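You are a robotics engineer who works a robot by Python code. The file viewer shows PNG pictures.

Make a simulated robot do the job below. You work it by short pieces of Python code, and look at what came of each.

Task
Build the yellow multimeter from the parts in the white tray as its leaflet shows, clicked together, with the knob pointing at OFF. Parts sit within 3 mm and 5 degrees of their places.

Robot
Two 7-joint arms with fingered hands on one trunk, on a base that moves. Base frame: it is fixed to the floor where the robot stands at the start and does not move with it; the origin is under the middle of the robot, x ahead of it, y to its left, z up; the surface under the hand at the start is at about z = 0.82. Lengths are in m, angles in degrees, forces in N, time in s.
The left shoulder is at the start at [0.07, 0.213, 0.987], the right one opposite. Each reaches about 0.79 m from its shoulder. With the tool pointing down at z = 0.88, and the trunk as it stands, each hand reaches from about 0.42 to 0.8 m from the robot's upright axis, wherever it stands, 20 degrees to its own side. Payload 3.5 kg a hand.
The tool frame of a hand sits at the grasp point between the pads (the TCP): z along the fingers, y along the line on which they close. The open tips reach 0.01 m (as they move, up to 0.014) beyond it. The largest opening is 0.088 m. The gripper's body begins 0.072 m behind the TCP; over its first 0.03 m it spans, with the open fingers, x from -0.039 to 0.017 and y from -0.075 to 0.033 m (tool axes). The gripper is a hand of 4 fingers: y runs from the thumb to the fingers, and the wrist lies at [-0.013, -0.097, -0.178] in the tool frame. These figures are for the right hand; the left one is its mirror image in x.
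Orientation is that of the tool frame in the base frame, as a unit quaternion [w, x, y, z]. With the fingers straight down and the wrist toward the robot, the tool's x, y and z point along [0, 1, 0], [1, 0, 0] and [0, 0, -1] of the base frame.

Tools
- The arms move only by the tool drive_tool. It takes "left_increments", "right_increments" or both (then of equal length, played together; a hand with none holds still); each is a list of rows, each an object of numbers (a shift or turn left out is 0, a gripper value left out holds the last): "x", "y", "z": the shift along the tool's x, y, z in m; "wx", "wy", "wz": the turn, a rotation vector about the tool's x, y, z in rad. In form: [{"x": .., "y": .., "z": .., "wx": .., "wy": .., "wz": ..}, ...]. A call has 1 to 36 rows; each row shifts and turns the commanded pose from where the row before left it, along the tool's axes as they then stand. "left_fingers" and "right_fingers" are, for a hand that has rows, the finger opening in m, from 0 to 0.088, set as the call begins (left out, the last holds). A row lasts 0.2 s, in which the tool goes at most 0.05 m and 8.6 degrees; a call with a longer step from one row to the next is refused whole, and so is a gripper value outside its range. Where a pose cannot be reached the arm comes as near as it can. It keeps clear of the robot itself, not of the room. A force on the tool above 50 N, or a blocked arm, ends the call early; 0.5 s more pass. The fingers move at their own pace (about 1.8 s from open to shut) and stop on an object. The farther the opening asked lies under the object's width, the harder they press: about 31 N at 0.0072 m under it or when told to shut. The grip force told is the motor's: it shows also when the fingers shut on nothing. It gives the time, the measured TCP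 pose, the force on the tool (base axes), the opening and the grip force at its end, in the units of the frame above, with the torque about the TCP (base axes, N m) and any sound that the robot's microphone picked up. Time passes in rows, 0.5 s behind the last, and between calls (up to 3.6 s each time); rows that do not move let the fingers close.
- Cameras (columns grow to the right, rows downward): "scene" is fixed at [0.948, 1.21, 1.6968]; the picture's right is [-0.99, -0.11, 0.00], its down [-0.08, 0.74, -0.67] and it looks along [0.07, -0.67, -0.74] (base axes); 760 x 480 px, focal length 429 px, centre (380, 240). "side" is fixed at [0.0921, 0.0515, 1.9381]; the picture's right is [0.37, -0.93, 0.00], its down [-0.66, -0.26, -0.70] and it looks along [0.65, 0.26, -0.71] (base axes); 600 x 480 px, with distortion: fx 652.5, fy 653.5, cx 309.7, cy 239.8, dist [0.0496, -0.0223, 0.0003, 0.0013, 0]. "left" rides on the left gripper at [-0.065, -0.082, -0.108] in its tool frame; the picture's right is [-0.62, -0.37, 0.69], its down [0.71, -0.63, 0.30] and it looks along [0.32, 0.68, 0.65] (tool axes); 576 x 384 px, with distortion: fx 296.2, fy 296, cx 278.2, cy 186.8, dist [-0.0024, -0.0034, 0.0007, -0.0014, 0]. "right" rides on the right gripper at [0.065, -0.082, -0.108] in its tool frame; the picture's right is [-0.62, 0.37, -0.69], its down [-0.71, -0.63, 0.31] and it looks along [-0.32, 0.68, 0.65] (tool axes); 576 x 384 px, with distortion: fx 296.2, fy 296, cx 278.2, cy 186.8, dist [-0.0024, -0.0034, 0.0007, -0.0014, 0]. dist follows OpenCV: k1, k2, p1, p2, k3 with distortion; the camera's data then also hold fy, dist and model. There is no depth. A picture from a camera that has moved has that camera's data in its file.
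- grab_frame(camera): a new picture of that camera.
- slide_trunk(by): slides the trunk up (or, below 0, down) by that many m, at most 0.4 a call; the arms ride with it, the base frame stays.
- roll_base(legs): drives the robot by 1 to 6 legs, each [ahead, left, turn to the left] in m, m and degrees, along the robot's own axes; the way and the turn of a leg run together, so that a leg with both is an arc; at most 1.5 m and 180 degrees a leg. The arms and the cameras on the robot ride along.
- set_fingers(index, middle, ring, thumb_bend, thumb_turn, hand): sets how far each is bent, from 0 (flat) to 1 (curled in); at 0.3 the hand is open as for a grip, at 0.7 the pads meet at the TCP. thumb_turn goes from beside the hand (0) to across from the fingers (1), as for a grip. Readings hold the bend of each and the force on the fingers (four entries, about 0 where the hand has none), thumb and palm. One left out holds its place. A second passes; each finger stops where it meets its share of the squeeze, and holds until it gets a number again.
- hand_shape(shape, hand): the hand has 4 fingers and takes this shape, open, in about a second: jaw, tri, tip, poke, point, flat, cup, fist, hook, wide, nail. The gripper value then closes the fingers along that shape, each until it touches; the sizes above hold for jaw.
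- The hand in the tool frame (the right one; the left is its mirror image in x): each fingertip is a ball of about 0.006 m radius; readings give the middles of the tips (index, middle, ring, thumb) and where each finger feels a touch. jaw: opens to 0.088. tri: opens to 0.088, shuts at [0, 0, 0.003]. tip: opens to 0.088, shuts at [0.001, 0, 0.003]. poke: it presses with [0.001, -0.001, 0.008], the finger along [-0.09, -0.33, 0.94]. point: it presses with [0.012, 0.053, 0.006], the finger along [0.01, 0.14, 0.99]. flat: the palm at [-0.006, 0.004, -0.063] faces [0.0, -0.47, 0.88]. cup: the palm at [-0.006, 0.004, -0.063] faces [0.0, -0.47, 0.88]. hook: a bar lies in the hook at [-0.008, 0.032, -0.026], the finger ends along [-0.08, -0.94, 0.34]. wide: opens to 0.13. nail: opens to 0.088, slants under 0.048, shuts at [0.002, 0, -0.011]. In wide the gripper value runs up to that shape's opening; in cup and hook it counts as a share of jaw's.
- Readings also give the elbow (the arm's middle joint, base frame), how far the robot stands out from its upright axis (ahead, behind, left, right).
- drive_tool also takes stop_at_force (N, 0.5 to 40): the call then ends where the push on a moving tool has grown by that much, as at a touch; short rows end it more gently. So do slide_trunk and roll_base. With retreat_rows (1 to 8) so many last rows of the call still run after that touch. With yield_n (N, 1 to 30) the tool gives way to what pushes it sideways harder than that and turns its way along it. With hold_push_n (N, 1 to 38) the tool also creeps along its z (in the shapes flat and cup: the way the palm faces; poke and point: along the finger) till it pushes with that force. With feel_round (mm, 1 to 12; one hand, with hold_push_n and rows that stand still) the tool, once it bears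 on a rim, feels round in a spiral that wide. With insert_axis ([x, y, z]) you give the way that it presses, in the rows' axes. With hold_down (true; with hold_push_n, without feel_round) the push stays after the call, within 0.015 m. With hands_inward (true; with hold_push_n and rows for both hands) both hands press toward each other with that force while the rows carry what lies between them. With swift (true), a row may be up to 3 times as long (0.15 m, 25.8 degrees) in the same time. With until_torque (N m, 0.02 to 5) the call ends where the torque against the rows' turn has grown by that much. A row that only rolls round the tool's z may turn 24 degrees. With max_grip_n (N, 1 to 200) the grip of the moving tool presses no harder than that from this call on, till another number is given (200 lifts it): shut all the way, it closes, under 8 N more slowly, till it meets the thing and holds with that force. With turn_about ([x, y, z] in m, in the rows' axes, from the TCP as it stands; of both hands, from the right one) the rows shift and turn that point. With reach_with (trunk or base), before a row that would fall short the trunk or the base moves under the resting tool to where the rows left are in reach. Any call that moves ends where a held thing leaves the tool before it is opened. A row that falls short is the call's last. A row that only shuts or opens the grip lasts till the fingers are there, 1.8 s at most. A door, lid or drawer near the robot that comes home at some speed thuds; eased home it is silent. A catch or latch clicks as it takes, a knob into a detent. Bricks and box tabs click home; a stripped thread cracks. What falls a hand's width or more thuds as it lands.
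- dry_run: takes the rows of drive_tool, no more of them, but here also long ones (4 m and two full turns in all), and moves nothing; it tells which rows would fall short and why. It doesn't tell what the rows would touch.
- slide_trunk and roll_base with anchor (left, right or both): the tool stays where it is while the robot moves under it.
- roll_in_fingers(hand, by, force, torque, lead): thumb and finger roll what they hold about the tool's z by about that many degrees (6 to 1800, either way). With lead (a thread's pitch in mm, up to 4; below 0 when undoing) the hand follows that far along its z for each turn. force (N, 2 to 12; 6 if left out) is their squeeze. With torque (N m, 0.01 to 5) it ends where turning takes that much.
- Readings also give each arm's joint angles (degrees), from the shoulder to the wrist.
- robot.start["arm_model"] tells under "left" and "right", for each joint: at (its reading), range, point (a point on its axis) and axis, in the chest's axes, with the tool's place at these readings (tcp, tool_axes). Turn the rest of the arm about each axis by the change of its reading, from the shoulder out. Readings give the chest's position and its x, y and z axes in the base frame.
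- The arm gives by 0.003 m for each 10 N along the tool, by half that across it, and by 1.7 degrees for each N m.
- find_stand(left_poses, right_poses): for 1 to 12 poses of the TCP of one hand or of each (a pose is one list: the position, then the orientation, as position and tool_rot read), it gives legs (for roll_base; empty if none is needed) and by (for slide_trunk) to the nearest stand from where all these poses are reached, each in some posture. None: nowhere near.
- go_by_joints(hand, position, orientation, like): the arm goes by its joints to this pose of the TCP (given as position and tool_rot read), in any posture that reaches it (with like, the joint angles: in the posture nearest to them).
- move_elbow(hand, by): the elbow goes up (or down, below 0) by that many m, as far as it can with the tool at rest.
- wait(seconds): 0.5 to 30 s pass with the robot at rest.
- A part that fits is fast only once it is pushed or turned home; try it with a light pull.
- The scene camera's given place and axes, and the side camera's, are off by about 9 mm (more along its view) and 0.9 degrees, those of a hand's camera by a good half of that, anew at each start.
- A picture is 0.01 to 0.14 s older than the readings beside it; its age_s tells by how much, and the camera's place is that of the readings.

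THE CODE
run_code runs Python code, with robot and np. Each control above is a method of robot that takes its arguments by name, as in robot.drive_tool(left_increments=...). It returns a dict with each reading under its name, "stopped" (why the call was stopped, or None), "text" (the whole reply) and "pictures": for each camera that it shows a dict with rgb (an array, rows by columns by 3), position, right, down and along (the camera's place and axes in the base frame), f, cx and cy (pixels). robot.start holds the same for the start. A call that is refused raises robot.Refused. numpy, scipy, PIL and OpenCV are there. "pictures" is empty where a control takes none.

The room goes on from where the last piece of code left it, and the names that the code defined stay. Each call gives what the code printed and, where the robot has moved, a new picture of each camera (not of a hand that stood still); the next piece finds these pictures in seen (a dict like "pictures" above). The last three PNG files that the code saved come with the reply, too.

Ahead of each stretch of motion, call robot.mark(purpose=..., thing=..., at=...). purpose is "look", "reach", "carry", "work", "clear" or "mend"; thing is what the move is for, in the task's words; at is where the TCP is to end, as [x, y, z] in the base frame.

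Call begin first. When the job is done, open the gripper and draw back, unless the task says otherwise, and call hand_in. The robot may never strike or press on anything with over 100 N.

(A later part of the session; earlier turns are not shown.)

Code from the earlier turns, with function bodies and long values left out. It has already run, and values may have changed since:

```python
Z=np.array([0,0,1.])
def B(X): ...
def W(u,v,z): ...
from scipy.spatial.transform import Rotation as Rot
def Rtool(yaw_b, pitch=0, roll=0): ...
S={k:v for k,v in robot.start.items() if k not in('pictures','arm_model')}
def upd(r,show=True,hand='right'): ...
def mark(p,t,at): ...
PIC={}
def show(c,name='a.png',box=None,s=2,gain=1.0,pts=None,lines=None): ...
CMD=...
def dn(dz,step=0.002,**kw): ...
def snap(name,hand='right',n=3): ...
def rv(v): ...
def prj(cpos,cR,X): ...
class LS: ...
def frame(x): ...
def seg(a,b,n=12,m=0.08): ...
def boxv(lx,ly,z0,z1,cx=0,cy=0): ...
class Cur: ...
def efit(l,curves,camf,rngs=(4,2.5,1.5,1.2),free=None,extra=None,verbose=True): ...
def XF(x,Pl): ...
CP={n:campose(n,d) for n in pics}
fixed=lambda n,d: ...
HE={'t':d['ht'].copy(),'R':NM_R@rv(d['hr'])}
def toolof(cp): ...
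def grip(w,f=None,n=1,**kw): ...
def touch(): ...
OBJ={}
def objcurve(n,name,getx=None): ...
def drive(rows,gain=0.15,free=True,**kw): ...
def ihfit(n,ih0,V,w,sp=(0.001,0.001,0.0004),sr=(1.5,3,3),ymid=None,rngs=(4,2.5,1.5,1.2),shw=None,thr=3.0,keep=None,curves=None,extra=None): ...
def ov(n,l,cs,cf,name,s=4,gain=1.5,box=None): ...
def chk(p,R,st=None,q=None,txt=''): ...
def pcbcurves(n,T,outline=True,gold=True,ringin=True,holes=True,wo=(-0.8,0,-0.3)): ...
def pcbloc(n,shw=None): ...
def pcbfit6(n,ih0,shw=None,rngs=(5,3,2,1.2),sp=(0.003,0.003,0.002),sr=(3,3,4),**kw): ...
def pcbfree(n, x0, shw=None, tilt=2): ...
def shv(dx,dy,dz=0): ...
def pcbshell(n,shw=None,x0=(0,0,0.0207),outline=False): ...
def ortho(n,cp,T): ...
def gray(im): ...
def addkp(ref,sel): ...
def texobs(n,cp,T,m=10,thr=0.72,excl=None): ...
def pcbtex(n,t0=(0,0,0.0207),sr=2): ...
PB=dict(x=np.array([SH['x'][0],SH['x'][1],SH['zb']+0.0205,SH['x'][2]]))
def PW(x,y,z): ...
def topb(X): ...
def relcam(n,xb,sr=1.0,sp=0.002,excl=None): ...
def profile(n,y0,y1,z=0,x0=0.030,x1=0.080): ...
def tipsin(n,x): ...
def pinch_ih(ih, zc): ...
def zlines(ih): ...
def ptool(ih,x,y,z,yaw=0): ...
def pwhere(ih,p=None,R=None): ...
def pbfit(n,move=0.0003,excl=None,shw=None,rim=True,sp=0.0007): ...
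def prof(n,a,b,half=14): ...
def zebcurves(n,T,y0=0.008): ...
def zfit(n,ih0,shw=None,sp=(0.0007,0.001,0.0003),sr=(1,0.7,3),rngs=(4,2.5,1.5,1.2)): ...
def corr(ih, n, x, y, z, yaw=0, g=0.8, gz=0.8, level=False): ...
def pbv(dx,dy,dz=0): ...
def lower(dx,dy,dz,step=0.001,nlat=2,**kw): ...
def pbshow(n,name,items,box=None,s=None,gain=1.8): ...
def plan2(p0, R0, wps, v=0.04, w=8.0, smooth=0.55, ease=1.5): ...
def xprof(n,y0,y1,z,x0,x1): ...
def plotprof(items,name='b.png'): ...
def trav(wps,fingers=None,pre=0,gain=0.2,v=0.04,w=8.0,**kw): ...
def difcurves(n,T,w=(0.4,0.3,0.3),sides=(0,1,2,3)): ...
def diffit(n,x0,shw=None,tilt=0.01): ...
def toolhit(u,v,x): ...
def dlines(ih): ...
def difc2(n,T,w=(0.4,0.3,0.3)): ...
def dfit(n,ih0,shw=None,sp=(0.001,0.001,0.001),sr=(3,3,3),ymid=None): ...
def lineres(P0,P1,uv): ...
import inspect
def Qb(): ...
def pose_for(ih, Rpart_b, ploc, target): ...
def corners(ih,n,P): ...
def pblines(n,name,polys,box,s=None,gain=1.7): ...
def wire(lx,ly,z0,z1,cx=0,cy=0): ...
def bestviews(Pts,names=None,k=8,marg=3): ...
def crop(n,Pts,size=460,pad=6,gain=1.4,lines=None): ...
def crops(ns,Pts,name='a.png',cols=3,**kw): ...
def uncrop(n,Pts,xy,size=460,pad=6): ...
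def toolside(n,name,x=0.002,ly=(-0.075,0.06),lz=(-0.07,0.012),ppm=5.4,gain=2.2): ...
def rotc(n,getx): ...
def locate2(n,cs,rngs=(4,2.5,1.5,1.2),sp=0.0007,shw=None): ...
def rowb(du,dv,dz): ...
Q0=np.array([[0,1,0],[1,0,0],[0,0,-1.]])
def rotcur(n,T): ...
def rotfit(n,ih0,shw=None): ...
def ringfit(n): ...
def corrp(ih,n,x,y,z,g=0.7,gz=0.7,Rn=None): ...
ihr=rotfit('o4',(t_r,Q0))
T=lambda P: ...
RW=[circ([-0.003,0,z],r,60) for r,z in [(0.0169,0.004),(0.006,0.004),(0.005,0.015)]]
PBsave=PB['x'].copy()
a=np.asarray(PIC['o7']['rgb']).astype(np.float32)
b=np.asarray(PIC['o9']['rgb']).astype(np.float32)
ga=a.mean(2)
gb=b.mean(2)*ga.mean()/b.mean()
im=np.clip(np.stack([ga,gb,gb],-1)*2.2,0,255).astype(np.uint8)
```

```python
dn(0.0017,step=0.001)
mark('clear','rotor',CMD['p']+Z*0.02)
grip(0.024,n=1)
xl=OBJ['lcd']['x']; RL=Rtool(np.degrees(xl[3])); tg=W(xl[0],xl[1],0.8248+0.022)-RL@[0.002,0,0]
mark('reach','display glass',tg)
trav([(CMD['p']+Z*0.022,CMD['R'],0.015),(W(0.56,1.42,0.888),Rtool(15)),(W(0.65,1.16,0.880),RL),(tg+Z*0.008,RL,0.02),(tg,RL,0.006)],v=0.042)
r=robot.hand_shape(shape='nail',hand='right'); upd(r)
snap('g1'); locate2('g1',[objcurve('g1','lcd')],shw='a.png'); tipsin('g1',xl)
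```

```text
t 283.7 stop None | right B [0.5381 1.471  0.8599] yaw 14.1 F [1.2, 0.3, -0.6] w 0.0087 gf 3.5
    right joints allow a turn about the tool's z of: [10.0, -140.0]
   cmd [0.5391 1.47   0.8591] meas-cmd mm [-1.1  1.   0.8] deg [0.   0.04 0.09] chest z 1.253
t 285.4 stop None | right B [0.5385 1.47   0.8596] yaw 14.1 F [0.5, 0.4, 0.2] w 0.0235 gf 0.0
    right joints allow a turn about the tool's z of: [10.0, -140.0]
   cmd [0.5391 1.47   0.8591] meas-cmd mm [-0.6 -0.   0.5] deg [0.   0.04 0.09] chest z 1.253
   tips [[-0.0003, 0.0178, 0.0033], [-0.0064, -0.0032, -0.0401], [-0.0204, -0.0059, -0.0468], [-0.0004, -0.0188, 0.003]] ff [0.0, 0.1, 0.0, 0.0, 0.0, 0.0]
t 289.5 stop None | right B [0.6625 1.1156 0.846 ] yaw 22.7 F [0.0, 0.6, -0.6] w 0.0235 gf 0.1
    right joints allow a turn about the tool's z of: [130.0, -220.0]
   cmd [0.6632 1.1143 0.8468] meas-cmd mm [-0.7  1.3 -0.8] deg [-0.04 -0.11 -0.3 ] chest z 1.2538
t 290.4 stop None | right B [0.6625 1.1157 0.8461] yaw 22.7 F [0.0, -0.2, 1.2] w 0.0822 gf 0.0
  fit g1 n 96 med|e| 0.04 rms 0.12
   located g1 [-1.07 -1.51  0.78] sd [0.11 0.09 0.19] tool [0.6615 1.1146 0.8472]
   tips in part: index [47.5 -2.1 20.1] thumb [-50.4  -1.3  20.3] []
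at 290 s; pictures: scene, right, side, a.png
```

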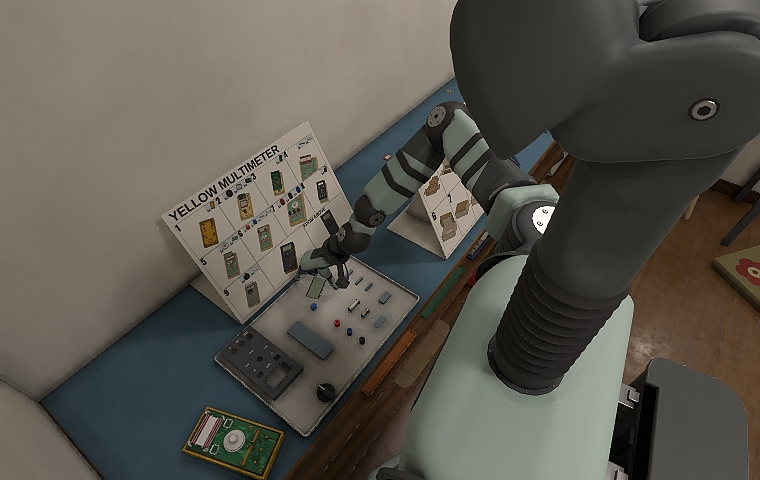

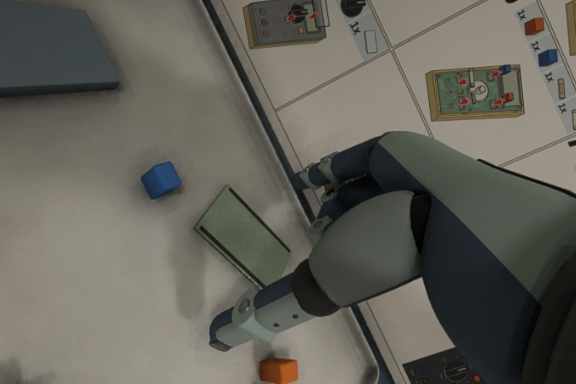

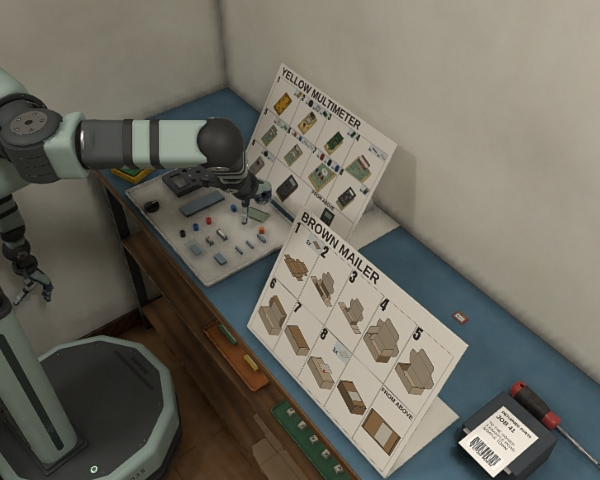

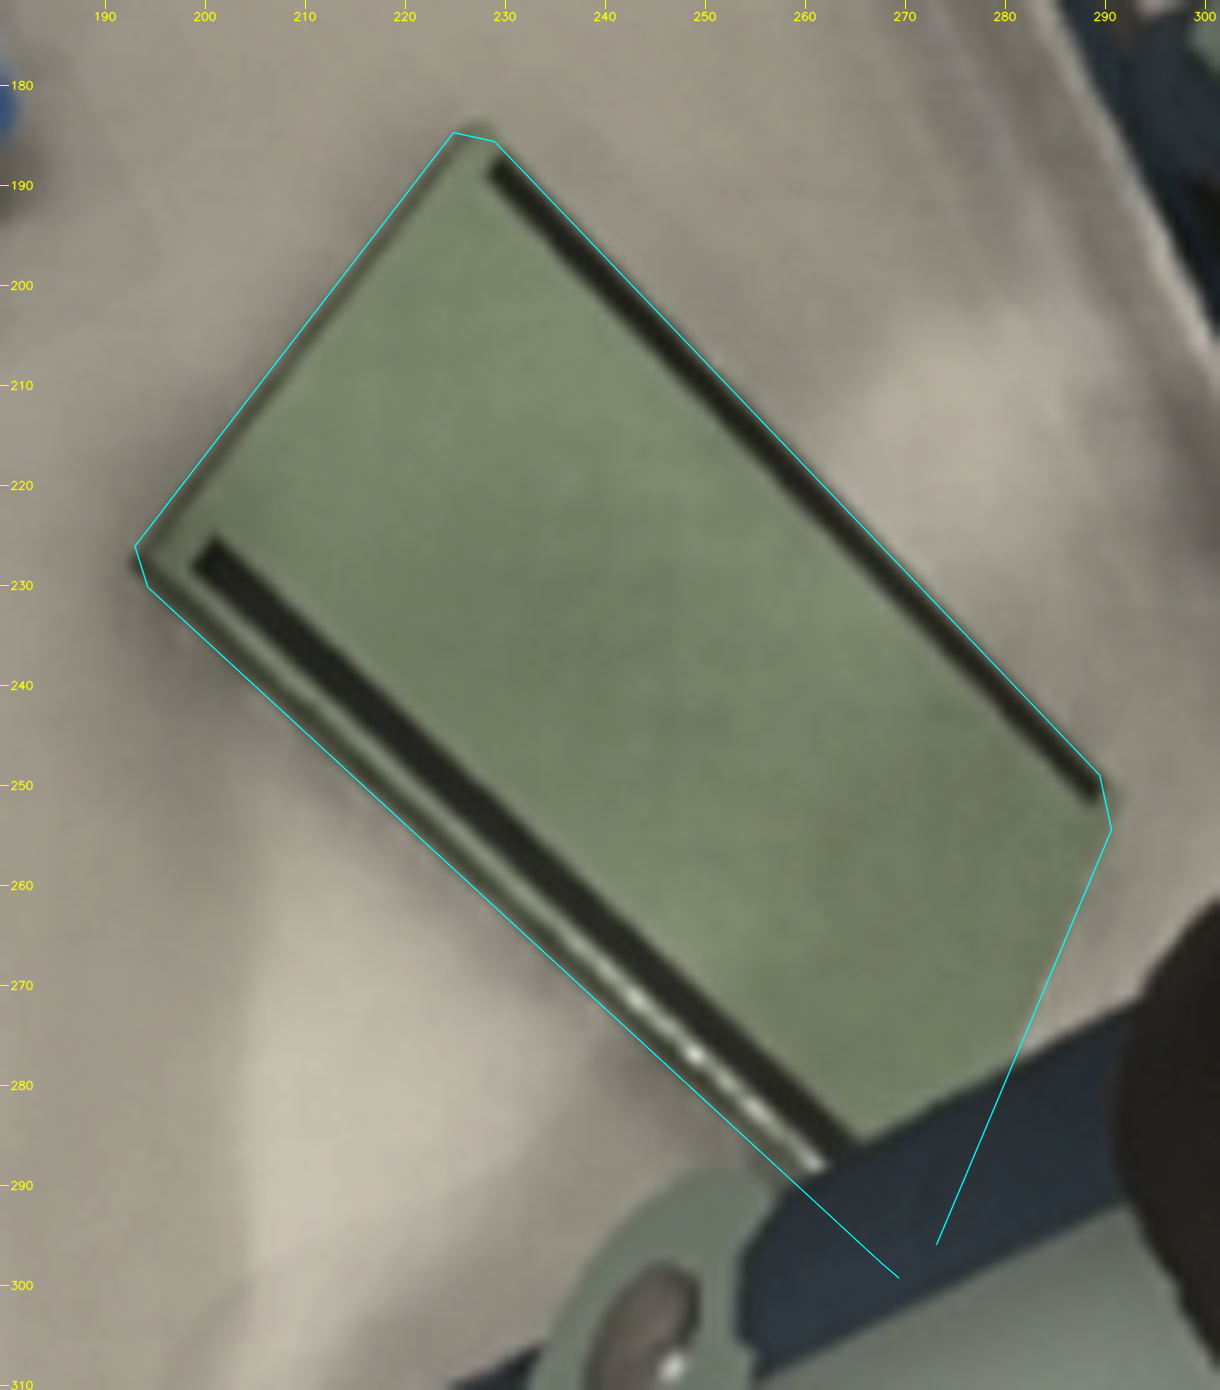

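```python
p,R=toolof(CP['g1']); e=p-CMD['p']; print(B(e)*1e3)
tg=W(xl[0],xl[1],0.8248+0.0015)-RL@[0.002,0,0]-e*[0.6,0.6,0.5]
mark('reach','display glass',tg)
trav([(tg+Z*0.012,RL),(tg,RL)],fingers=0.044,pre=2,v=0.005,stop_at_force=2.5,free=False)
snap('g2'); locate2('g2',[objcurve('g2','lcd')],shw='a.png'); tipsin('g2',xl); print(S['right_fingertips'])
```

```text
[-1.6304 -0.0196  0.5807]
t 293.1 stop None | right B [0.6627 1.1145 0.8262] yaw 22.9 F [0.2, -1.0, 0.1] w 0.0438 gf 0.0
    right joints allow a turn about the tool's z of: [130.0, -220.0]
   cmd [0.6642 1.1143 0.826 ] meas-cmd mm [-1.5  0.2  0.2] deg [-0.04 -0.11 -0.14] chest z 1.2538
  fit g2 n 82 med|e| 0.05 rms 0.08
   located g2 [-0.67 -0.13  0.42] sd [0.17 0.1  0.23] tool [0.6639 1.1147 0.8272]
   tips in part: index [28.4 -1.5 12.2] thumb [-28.   -2.1  13.6] []
[[0.0004, 0.0277, -0.0097], [-0.0076, -0.0032, -0.0387], [-0.0208, -0.0057, -0.0454], [-0.0003, -0.0287, -0.0111]]
at 293 s; pictures: scene, right, side, a.png
```

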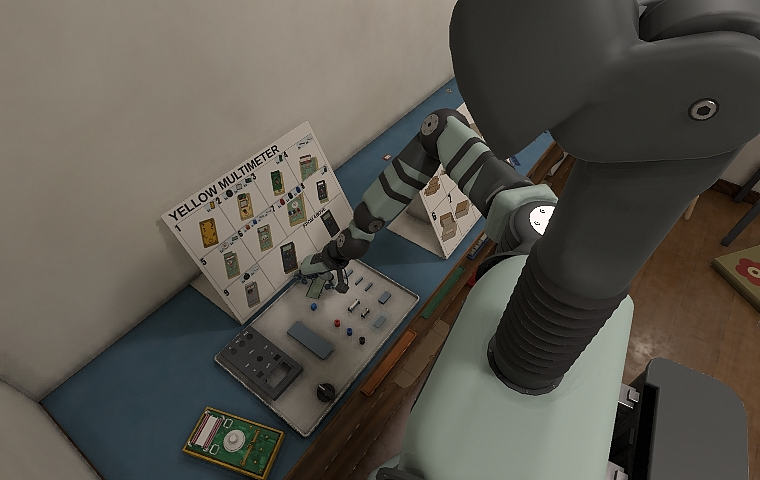

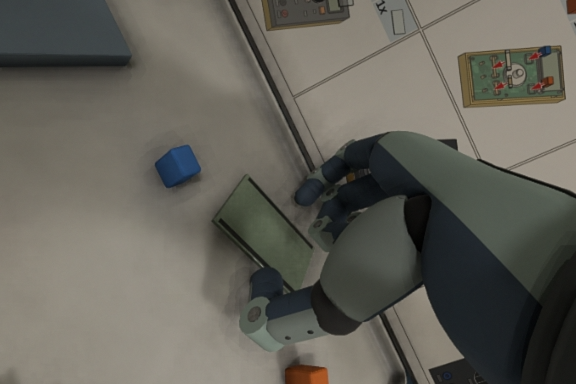

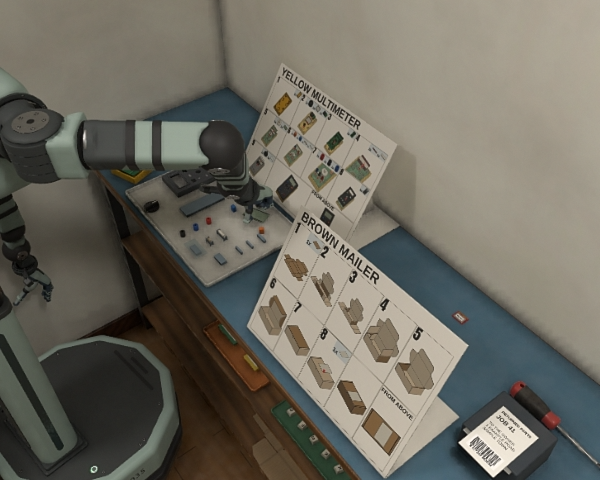

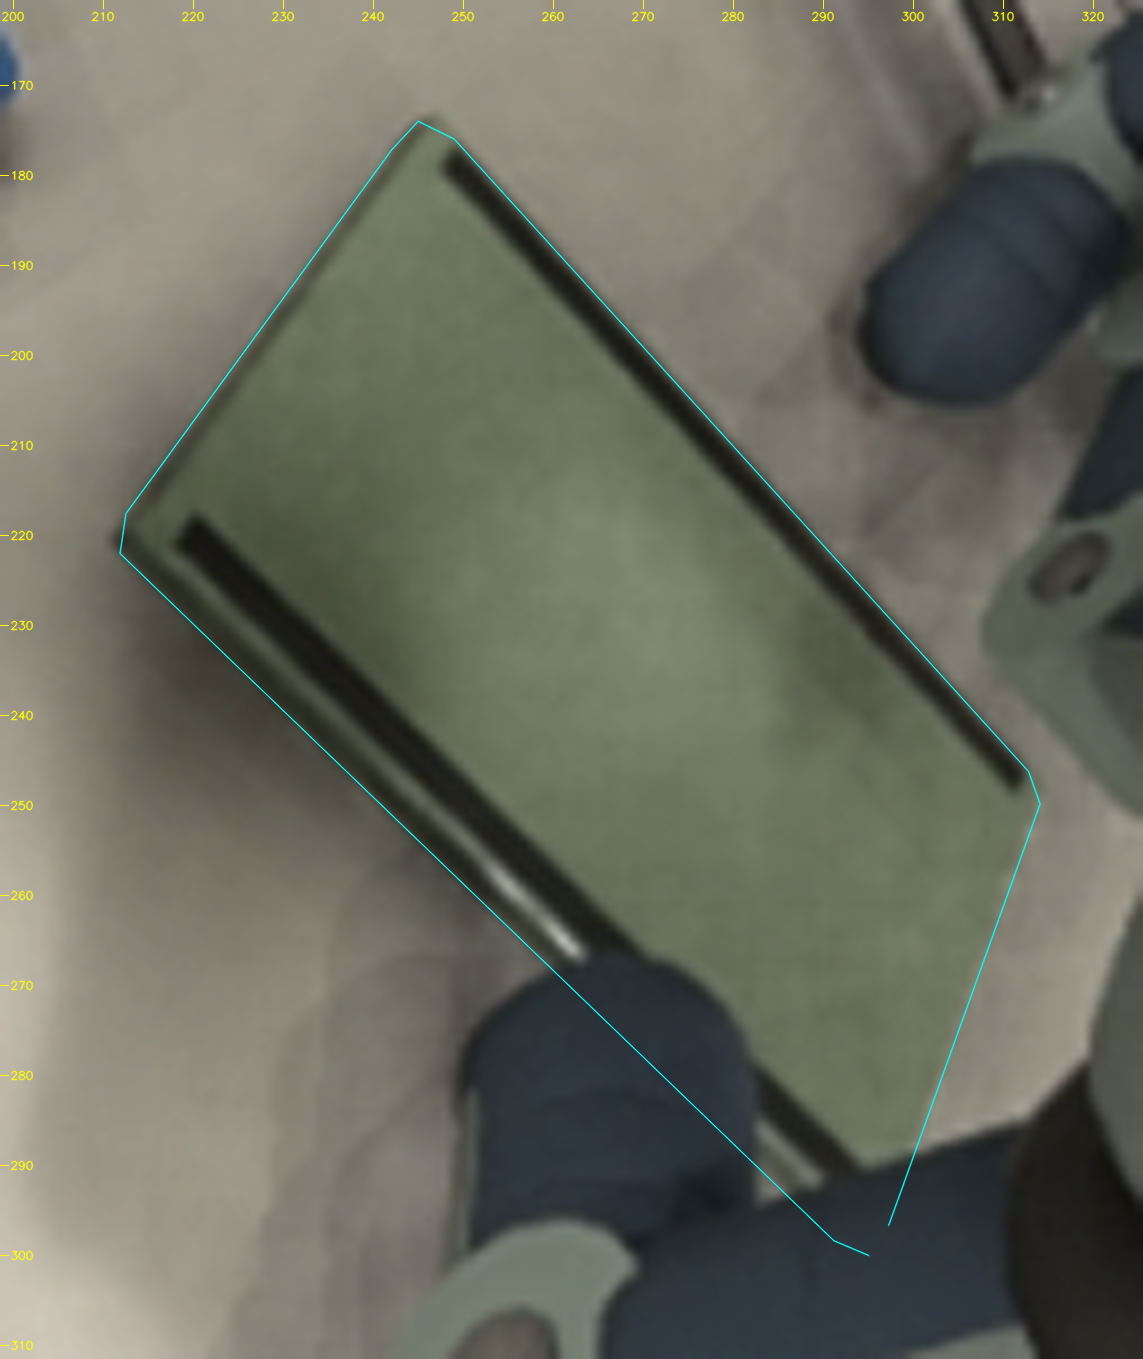

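```python
Rn=CMD['R']@RL.T@Rtool(np.degrees(xl[3]),-1.0)
yl=frame(xl)[1][:,1]
trav([(CMD['p']+yl*0.0012-Z*0.0035,Rn)],v=0.002,w=1,free=False)
drive([{}]*4,hold_push_n=3); print(touch())
r=drive([{}]*6,right_fingers=0.0,max_grip_n=5,hold_push_n=3); print(touch(),S['right_fingertips'],S['right_finger forces'])
snap('g3'); show(PIC['g3'],'a.png',(200,160,340,320),8,1.6)
```

```text
t 294.3 stop None | right B [0.6626 1.1148 0.8221] yaw 22.7 F [-0.4, -1.0, -0.6] w 0.0438 gf 0.1
    right joints allow a turn about the tool's z of: [130.0, -220.0]
   cmd [0.6637 1.1154 0.8225] meas-cmd mm [-1.1 -0.6 -0.4] deg [ 0.05  0.42 -0.3 ] chest z 1.2538
t 295.3 stop None | right B [0.6644 1.116  0.8198] yaw 22.9 F [-1.8, 0.1, 3.0] w 0.0438 gf 0.1
    right joints allow a turn about the tool's z of: [130.0, -220.0]
   cmd [0.6637 1.1154 0.819 ] meas-cmd mm [0.6 0.6 0.8] deg [ 0.12  0.27 -0.14] chest z 1.2534
['right_touch: [-, -, -, [-0.0032, -0.025, -0.004]]']
t 297.0 stop None | right B [0.6645 1.1163 0.8195] yaw 22.9 F [1.3, -0.1, 4.8] w 0.0284 gf 5.2
    right joints allow a turn about the tool's z of: [130.0, -220.0]
   cmd [0.6637 1.1154 0.8182] meas-cmd mm [0.7 0.8 1.3] deg [ 0.23  0.24 -0.14] chest z 1.2534
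['right_touch: [[0.0005, 0.0161, -0.006], -, -, [-0.0004, -0.0182, -0.0063]]'] [[0.0024, 0.0197, -0.0093], [-0.0072, -0.0028, -0.045], [-0.0211, -0.0063, -0.0494], [0.0002, -0.0227, -0.0111]] [6.7, 0.0, 0.0, 0.0, 6.0, 0.1]
at 297 s; pictures: scene, right, side, a.png
```

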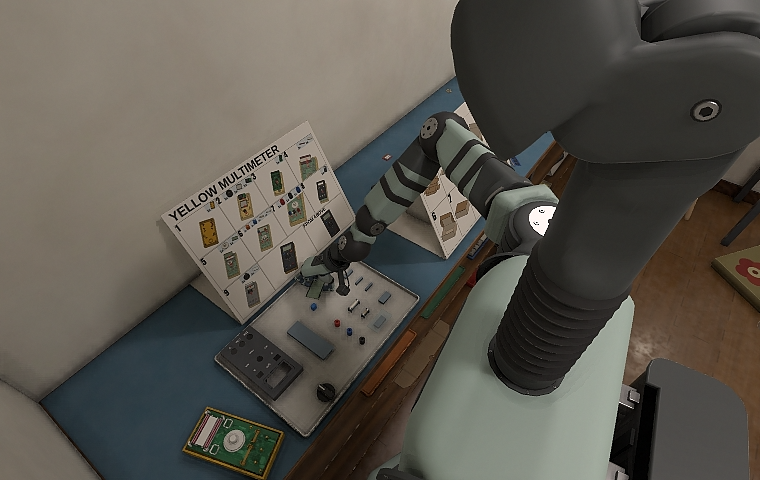

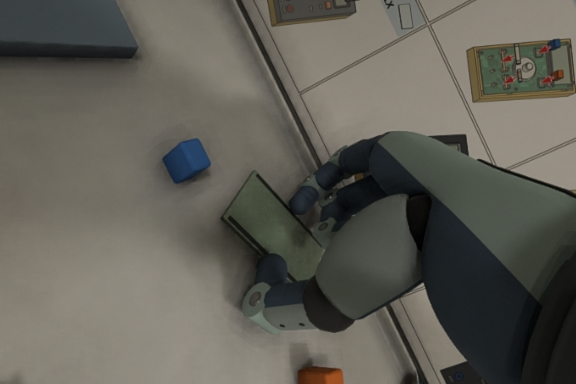

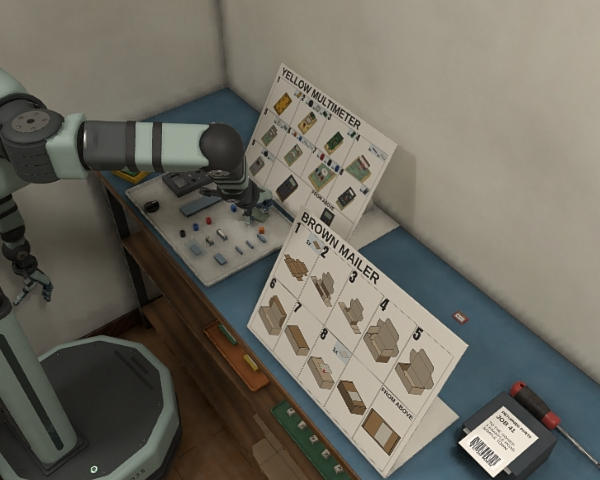

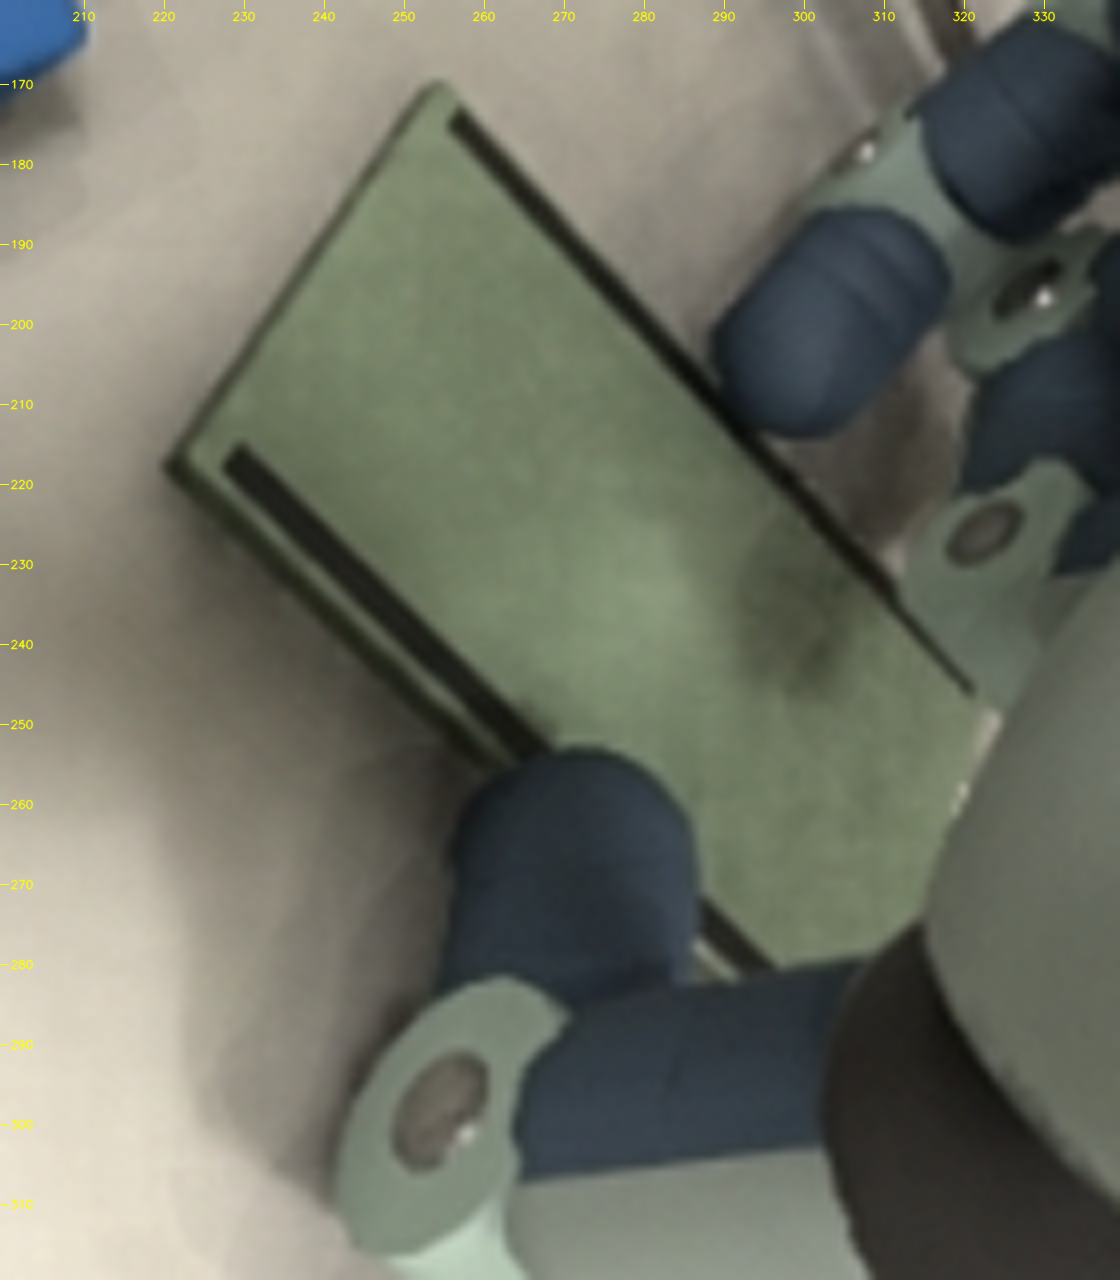

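```python
mark('carry','display glass',PW(0.054,0,0.001))
dn(-0.016,step=0.008); print(touch(),S['right_fingertips'],S['right_finger forces'])
snap('g4'); 
LV=boxv(0.0337,0.0604,0,0.0021)
def lfit(n,ih0,shw=None,sp=(0.001,0.001,0.0008),sr=(2,2,2),ymid=None,w=OBJ['lcd']['w'],rngs=(4,2.5,1.5,1.2)):
    ih=ihfit(n,ih0,LV,w,sp=sp,sr=sr,ymid=ymid,rngs=rngs,shw=shw)
    print('   euler',Rot.from_matrix(Q0.T@ih[1]).as_euler('xyz',degrees=True).round(1)); return ih
ihl=lfit('g3',(np.array([0.001,-0.0012,-0.005]),Q0),ymid=-0.0012)
ihl=lfit('g4',ihl,'a.png',ymid=-0.0012)
```

```text
t 297.9 stop None | right B [0.6636 1.1158 0.8342] yaw 22.9 F [-0.3, 1.2, 0.4] w 0.0279 gf 5.2
    right joints allow a turn about the tool's z of: [130.0, -220.0]
   cmd [0.6637 1.1154 0.8342] meas-cmd mm [-0.1  0.3 -0. ] deg [ 0.16  0.38 -0.14] chest z 1.2532
['right_touch: [[-0.0022, 0.0159, -0.0044], -, -, [-0.0017, -0.0179, -0.0054]]'] [[0.0024, 0.0197, -0.0093], [-0.0069, -0.0012, -0.0475], [-0.0211, -0.0058, -0.0531], [0.0002, -0.0227, -0.0111]] [4.9, 0.0, 0.1, 0.0, 4.9, 0.1]
  fit g3 n 67 med|e| 0.05 rms 0.15
   in hand [ 1.79 -1.16 -4.72] [ 1.44 -0.14 -0.5 ] sd [0.12 0.26 0.32] [0.27 0.32 0.23]
   euler [-0.1  1.4  0.5]
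  fit g4 n 54 med|e| 0.07 rms 0.15
   in hand [ 1.77 -1.   -5.21] [ 5.9  -3.97  0.51] sd [0.13 0.27 0.34] [0.25 0.34 0.28]
   euler [-4.1  7.4 -0.3]
at 298 s; pictures: scene, right, side, a.png
```

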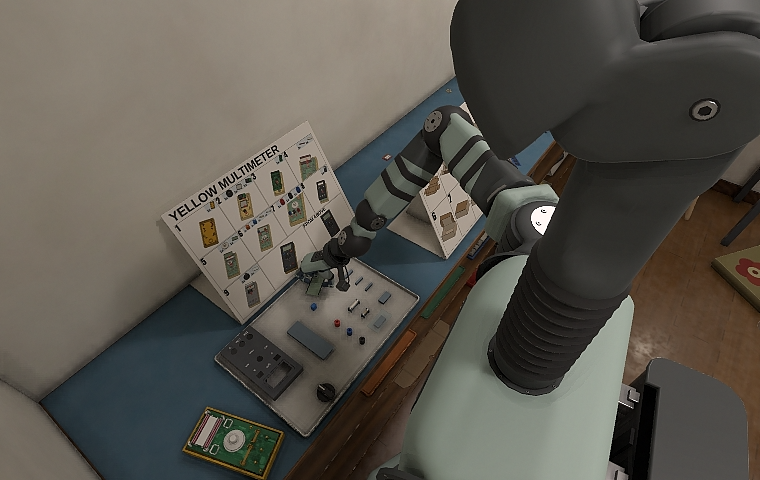

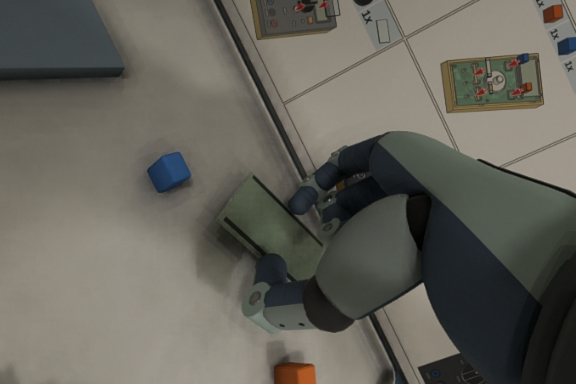

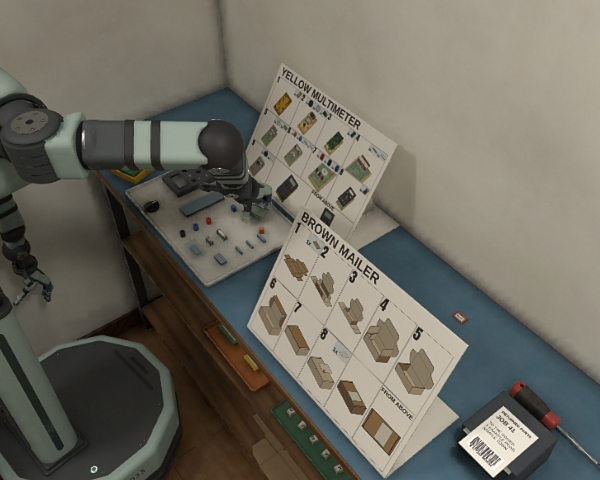

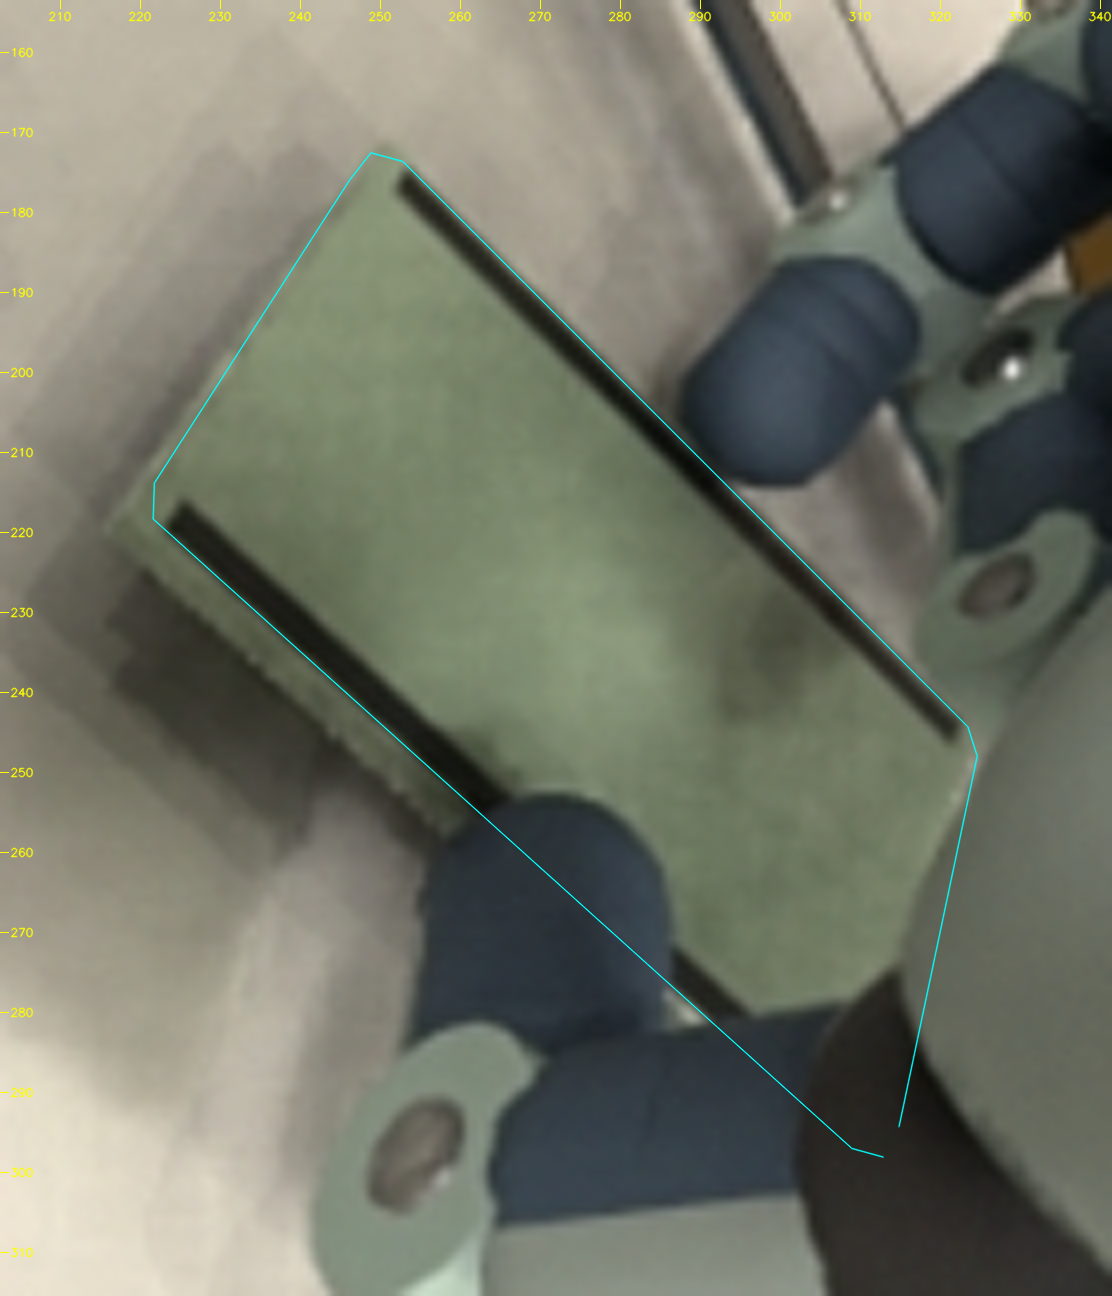

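```python
def stripes(n,T,sg):
    cs=[]
    for s in (-1,1):
        xi,xo,yl_=sg(None)
        def mk(s,which):
            def fn(d):
                xi,xo,yl_=sg(d); x0,x1=sorted([s*xi,s*xo]); z=0.0021
                P={'a':seg([x1,-yl_,z],[x1,yl_,z],24,0.03),'b':seg([x0,yl_,z],[x0,-yl_,z],24,0.03),'e':seg([x1,yl_,z],[x0,yl_,z],3,0.3),'f':seg([x0,-yl_,z],[x1,-yl_,z],3,0.3)}[which]
                return T(d,P)
            return fn
        for which in 'abef': cs.append(Cur(n,mk(s,which),(-.33,-.33,-.33),thr=5,sig=0.4 if which in 'ab' else 0.25))
    return cs
l=LS(); l.add('s',[0.0132,0.0158,0.0282],0.002); l.add('x',xl,[.0003,.0003,1e-5,0.005])
cs=sum([stripes(n,lambda d,P:XF(d['x'],P),lambda d:(d or l.v)['s']) for n in ['g1','g2','o1']],[])
d=efit(l,cs,fixed,rngs=(2,1.5,1.2)); print(d['s'],d['x']-xl); STR=d['s'].copy()
def lfit(n,ih0,shw=None,sp=(0.001,0.001,0.001),sr=(3,3,3),ymid=None,rngs=(3,2,1.5,1.2)):
    ih=ihfit(n,ih0,None,None,sp=sp,sr=sr,ymid=ymid,rngs=rngs,curves=lambda n,T:stripes(n,T,lambda d:STR))
    print('   euler',Rot.from_matrix(Q0.T@ih[1]).as_euler('xyz',degrees=True).round(1))
    if shw:
        T=lambda P:prj(HE['t'],HE['R'],np.asarray(P)@ih[1].T+ih[0]); xi,xo,y=STR
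        show(PIC[n],shw,(195,150,345,320),7,1.6,lines=[T(w) for w in wire(0.0337,0.0604,0,0.0021)]+[(T([[s*xi,y,.0021],[s*xo,y,.0021],[s*xo,-y,.0021],[s*xi,-y,.0021],[s*xi,y,.0021]]),(255,0,255)) for s in (-1,1)])
    return ih
ih3=lfit('g3',(np.array([0.0018,-0.0012,-0.0047]),Q0),ymid=-0.0012)
ihl=lfit('g4',(ih3[0]+[0,0,0.001],rv([0,-0.06,0])@ih3[1]),'a.png',ymid=-0.0012)
```

```text
fit g1 n 95 med|e| 0.06 rms 0.10
  fit g2 n 76 med|e| 0.07 rms 0.10
  fit o1 n 108 med|e| 0.08 rms 0.20
[0.014  0.0162 0.0281] [0.0006 0.0001 0.     0.0007]
  fit g3 n 58 med|e| 0.04 rms 0.09
   in hand [ 1.88 -1.12 -5.34] [ 1.52 -0.34 -0.39] sd [0.13 0.27 0.32] [0.25 0.29 0.2 ]
   euler [-0.3  1.5  0.4]
  fit g4 n 59 med|e| 0.06 rms 0.06
   in hand [ 1.85 -1.19 -4.33] [-0.1  -0.42  0.21] sd [0.13 0.27 0.33] [0.25 0.3  0.19]
   euler [-4.2  1.4  0.1]
at 298 s; pictures: a.png
```

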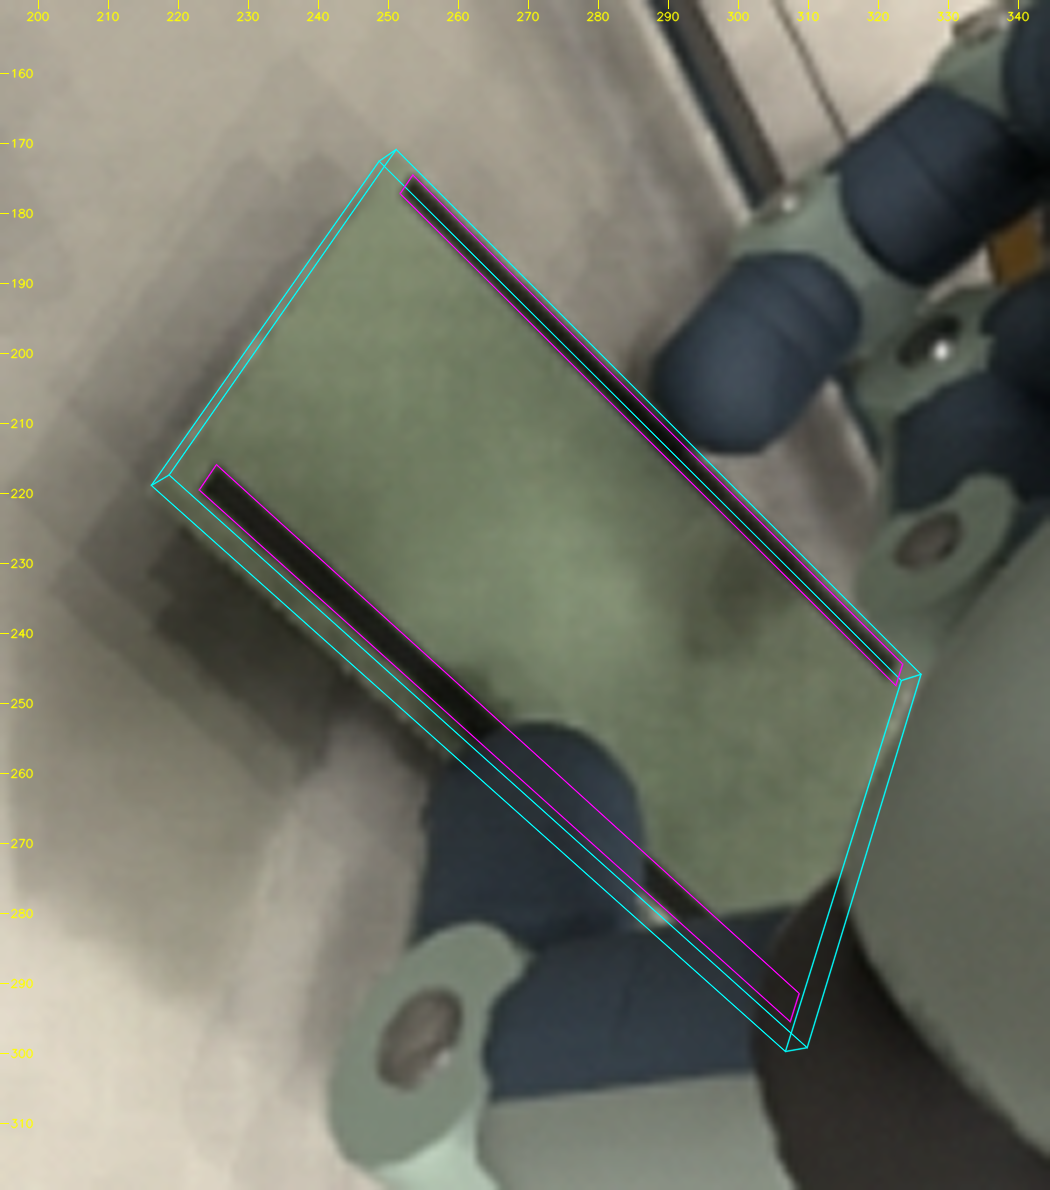

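```python
src=inspect.getsource(stripes).replace('z=0.0021','z=0.00265'); exec(src)
LV=boxv(0.0337,0.0604,0,0.0025)
ihl=lfit('g4',ihl,ymid=-0.0012)
hov,Rh=ptool(ihl,0.054,0,0.0145)
mark('carry','display glass',hov-Z*0.0085)
trav([(CMD['p']+Z*0.03,CMD['R'],0.012),(W(0.645,1.18,0.878),RL,0.03),(W(0.605,1.44,0.882),Rh,0.036),(hov+Z*0.012,Rh,0.02),(hov,Rh,0.006)],v=0.036)
snap('g5'); print(touch()); ihl2=lfit('g5',ihl,'a.png',ymid=-0.0012); pbfit('g5',excl=lambda x,y:np.hypot(x+0.0028,y)<0.027 or x>0.033); pwhere(ihl2,*toolof(CP['g5']))
show(PIC['g5'],'b.png',(195,150,345,320),7,1.7)
```

```text
fit g4 n 59 med|e| 0.06 rms 0.06
   in hand [ 1.83 -1.25 -3.84] [ 0.03 -0.02  0.01] sd [0.13 0.27 0.33] [0.25 0.29 0.19]
   euler [-4.2  1.5  0.1]
t 302.6 stop None | right B [0.5965 1.4922 0.8555] yaw 21.0 F [-0.1, 0.0, -0.6] w 0.0278 gf 4.9
    right joints allow a turn about the tool's z of: [20.0, -110.0]
   cmd [0.5954 1.4928 0.8542] meas-cmd mm [ 1.1 -0.5  1.3] deg [ 0.19 -0.04  0.09] chest z 1.2526
['right_touch: [[-0.0019, 0.0162, -0.006], -, -, [-0.0019, -0.0182, -0.005]]']
  fit g5 n 60 med|e| 0.06 rms 0.08
   in hand [ 1.66 -1.23 -3.63] [ 0.26 -3.12  0.13] sd [0.13 0.27 0.33] [0.26 0.29 0.19]
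   euler [-7.3  1.7 -0.2]
   board [0.5431 1.4743 0.8436 0.3567] moved [-0.08 -0.1  -0.   -0.57] n 19 med 0.22 cam [0.49 0.61 0.31] sd [0.28 0.3  0.17]
   part on board mm [55.56 -0.24 15.9 ] rpy [-3.01  0.18  0.52]
at 303 s; pictures: scene, right, side, a.png, b.png
```

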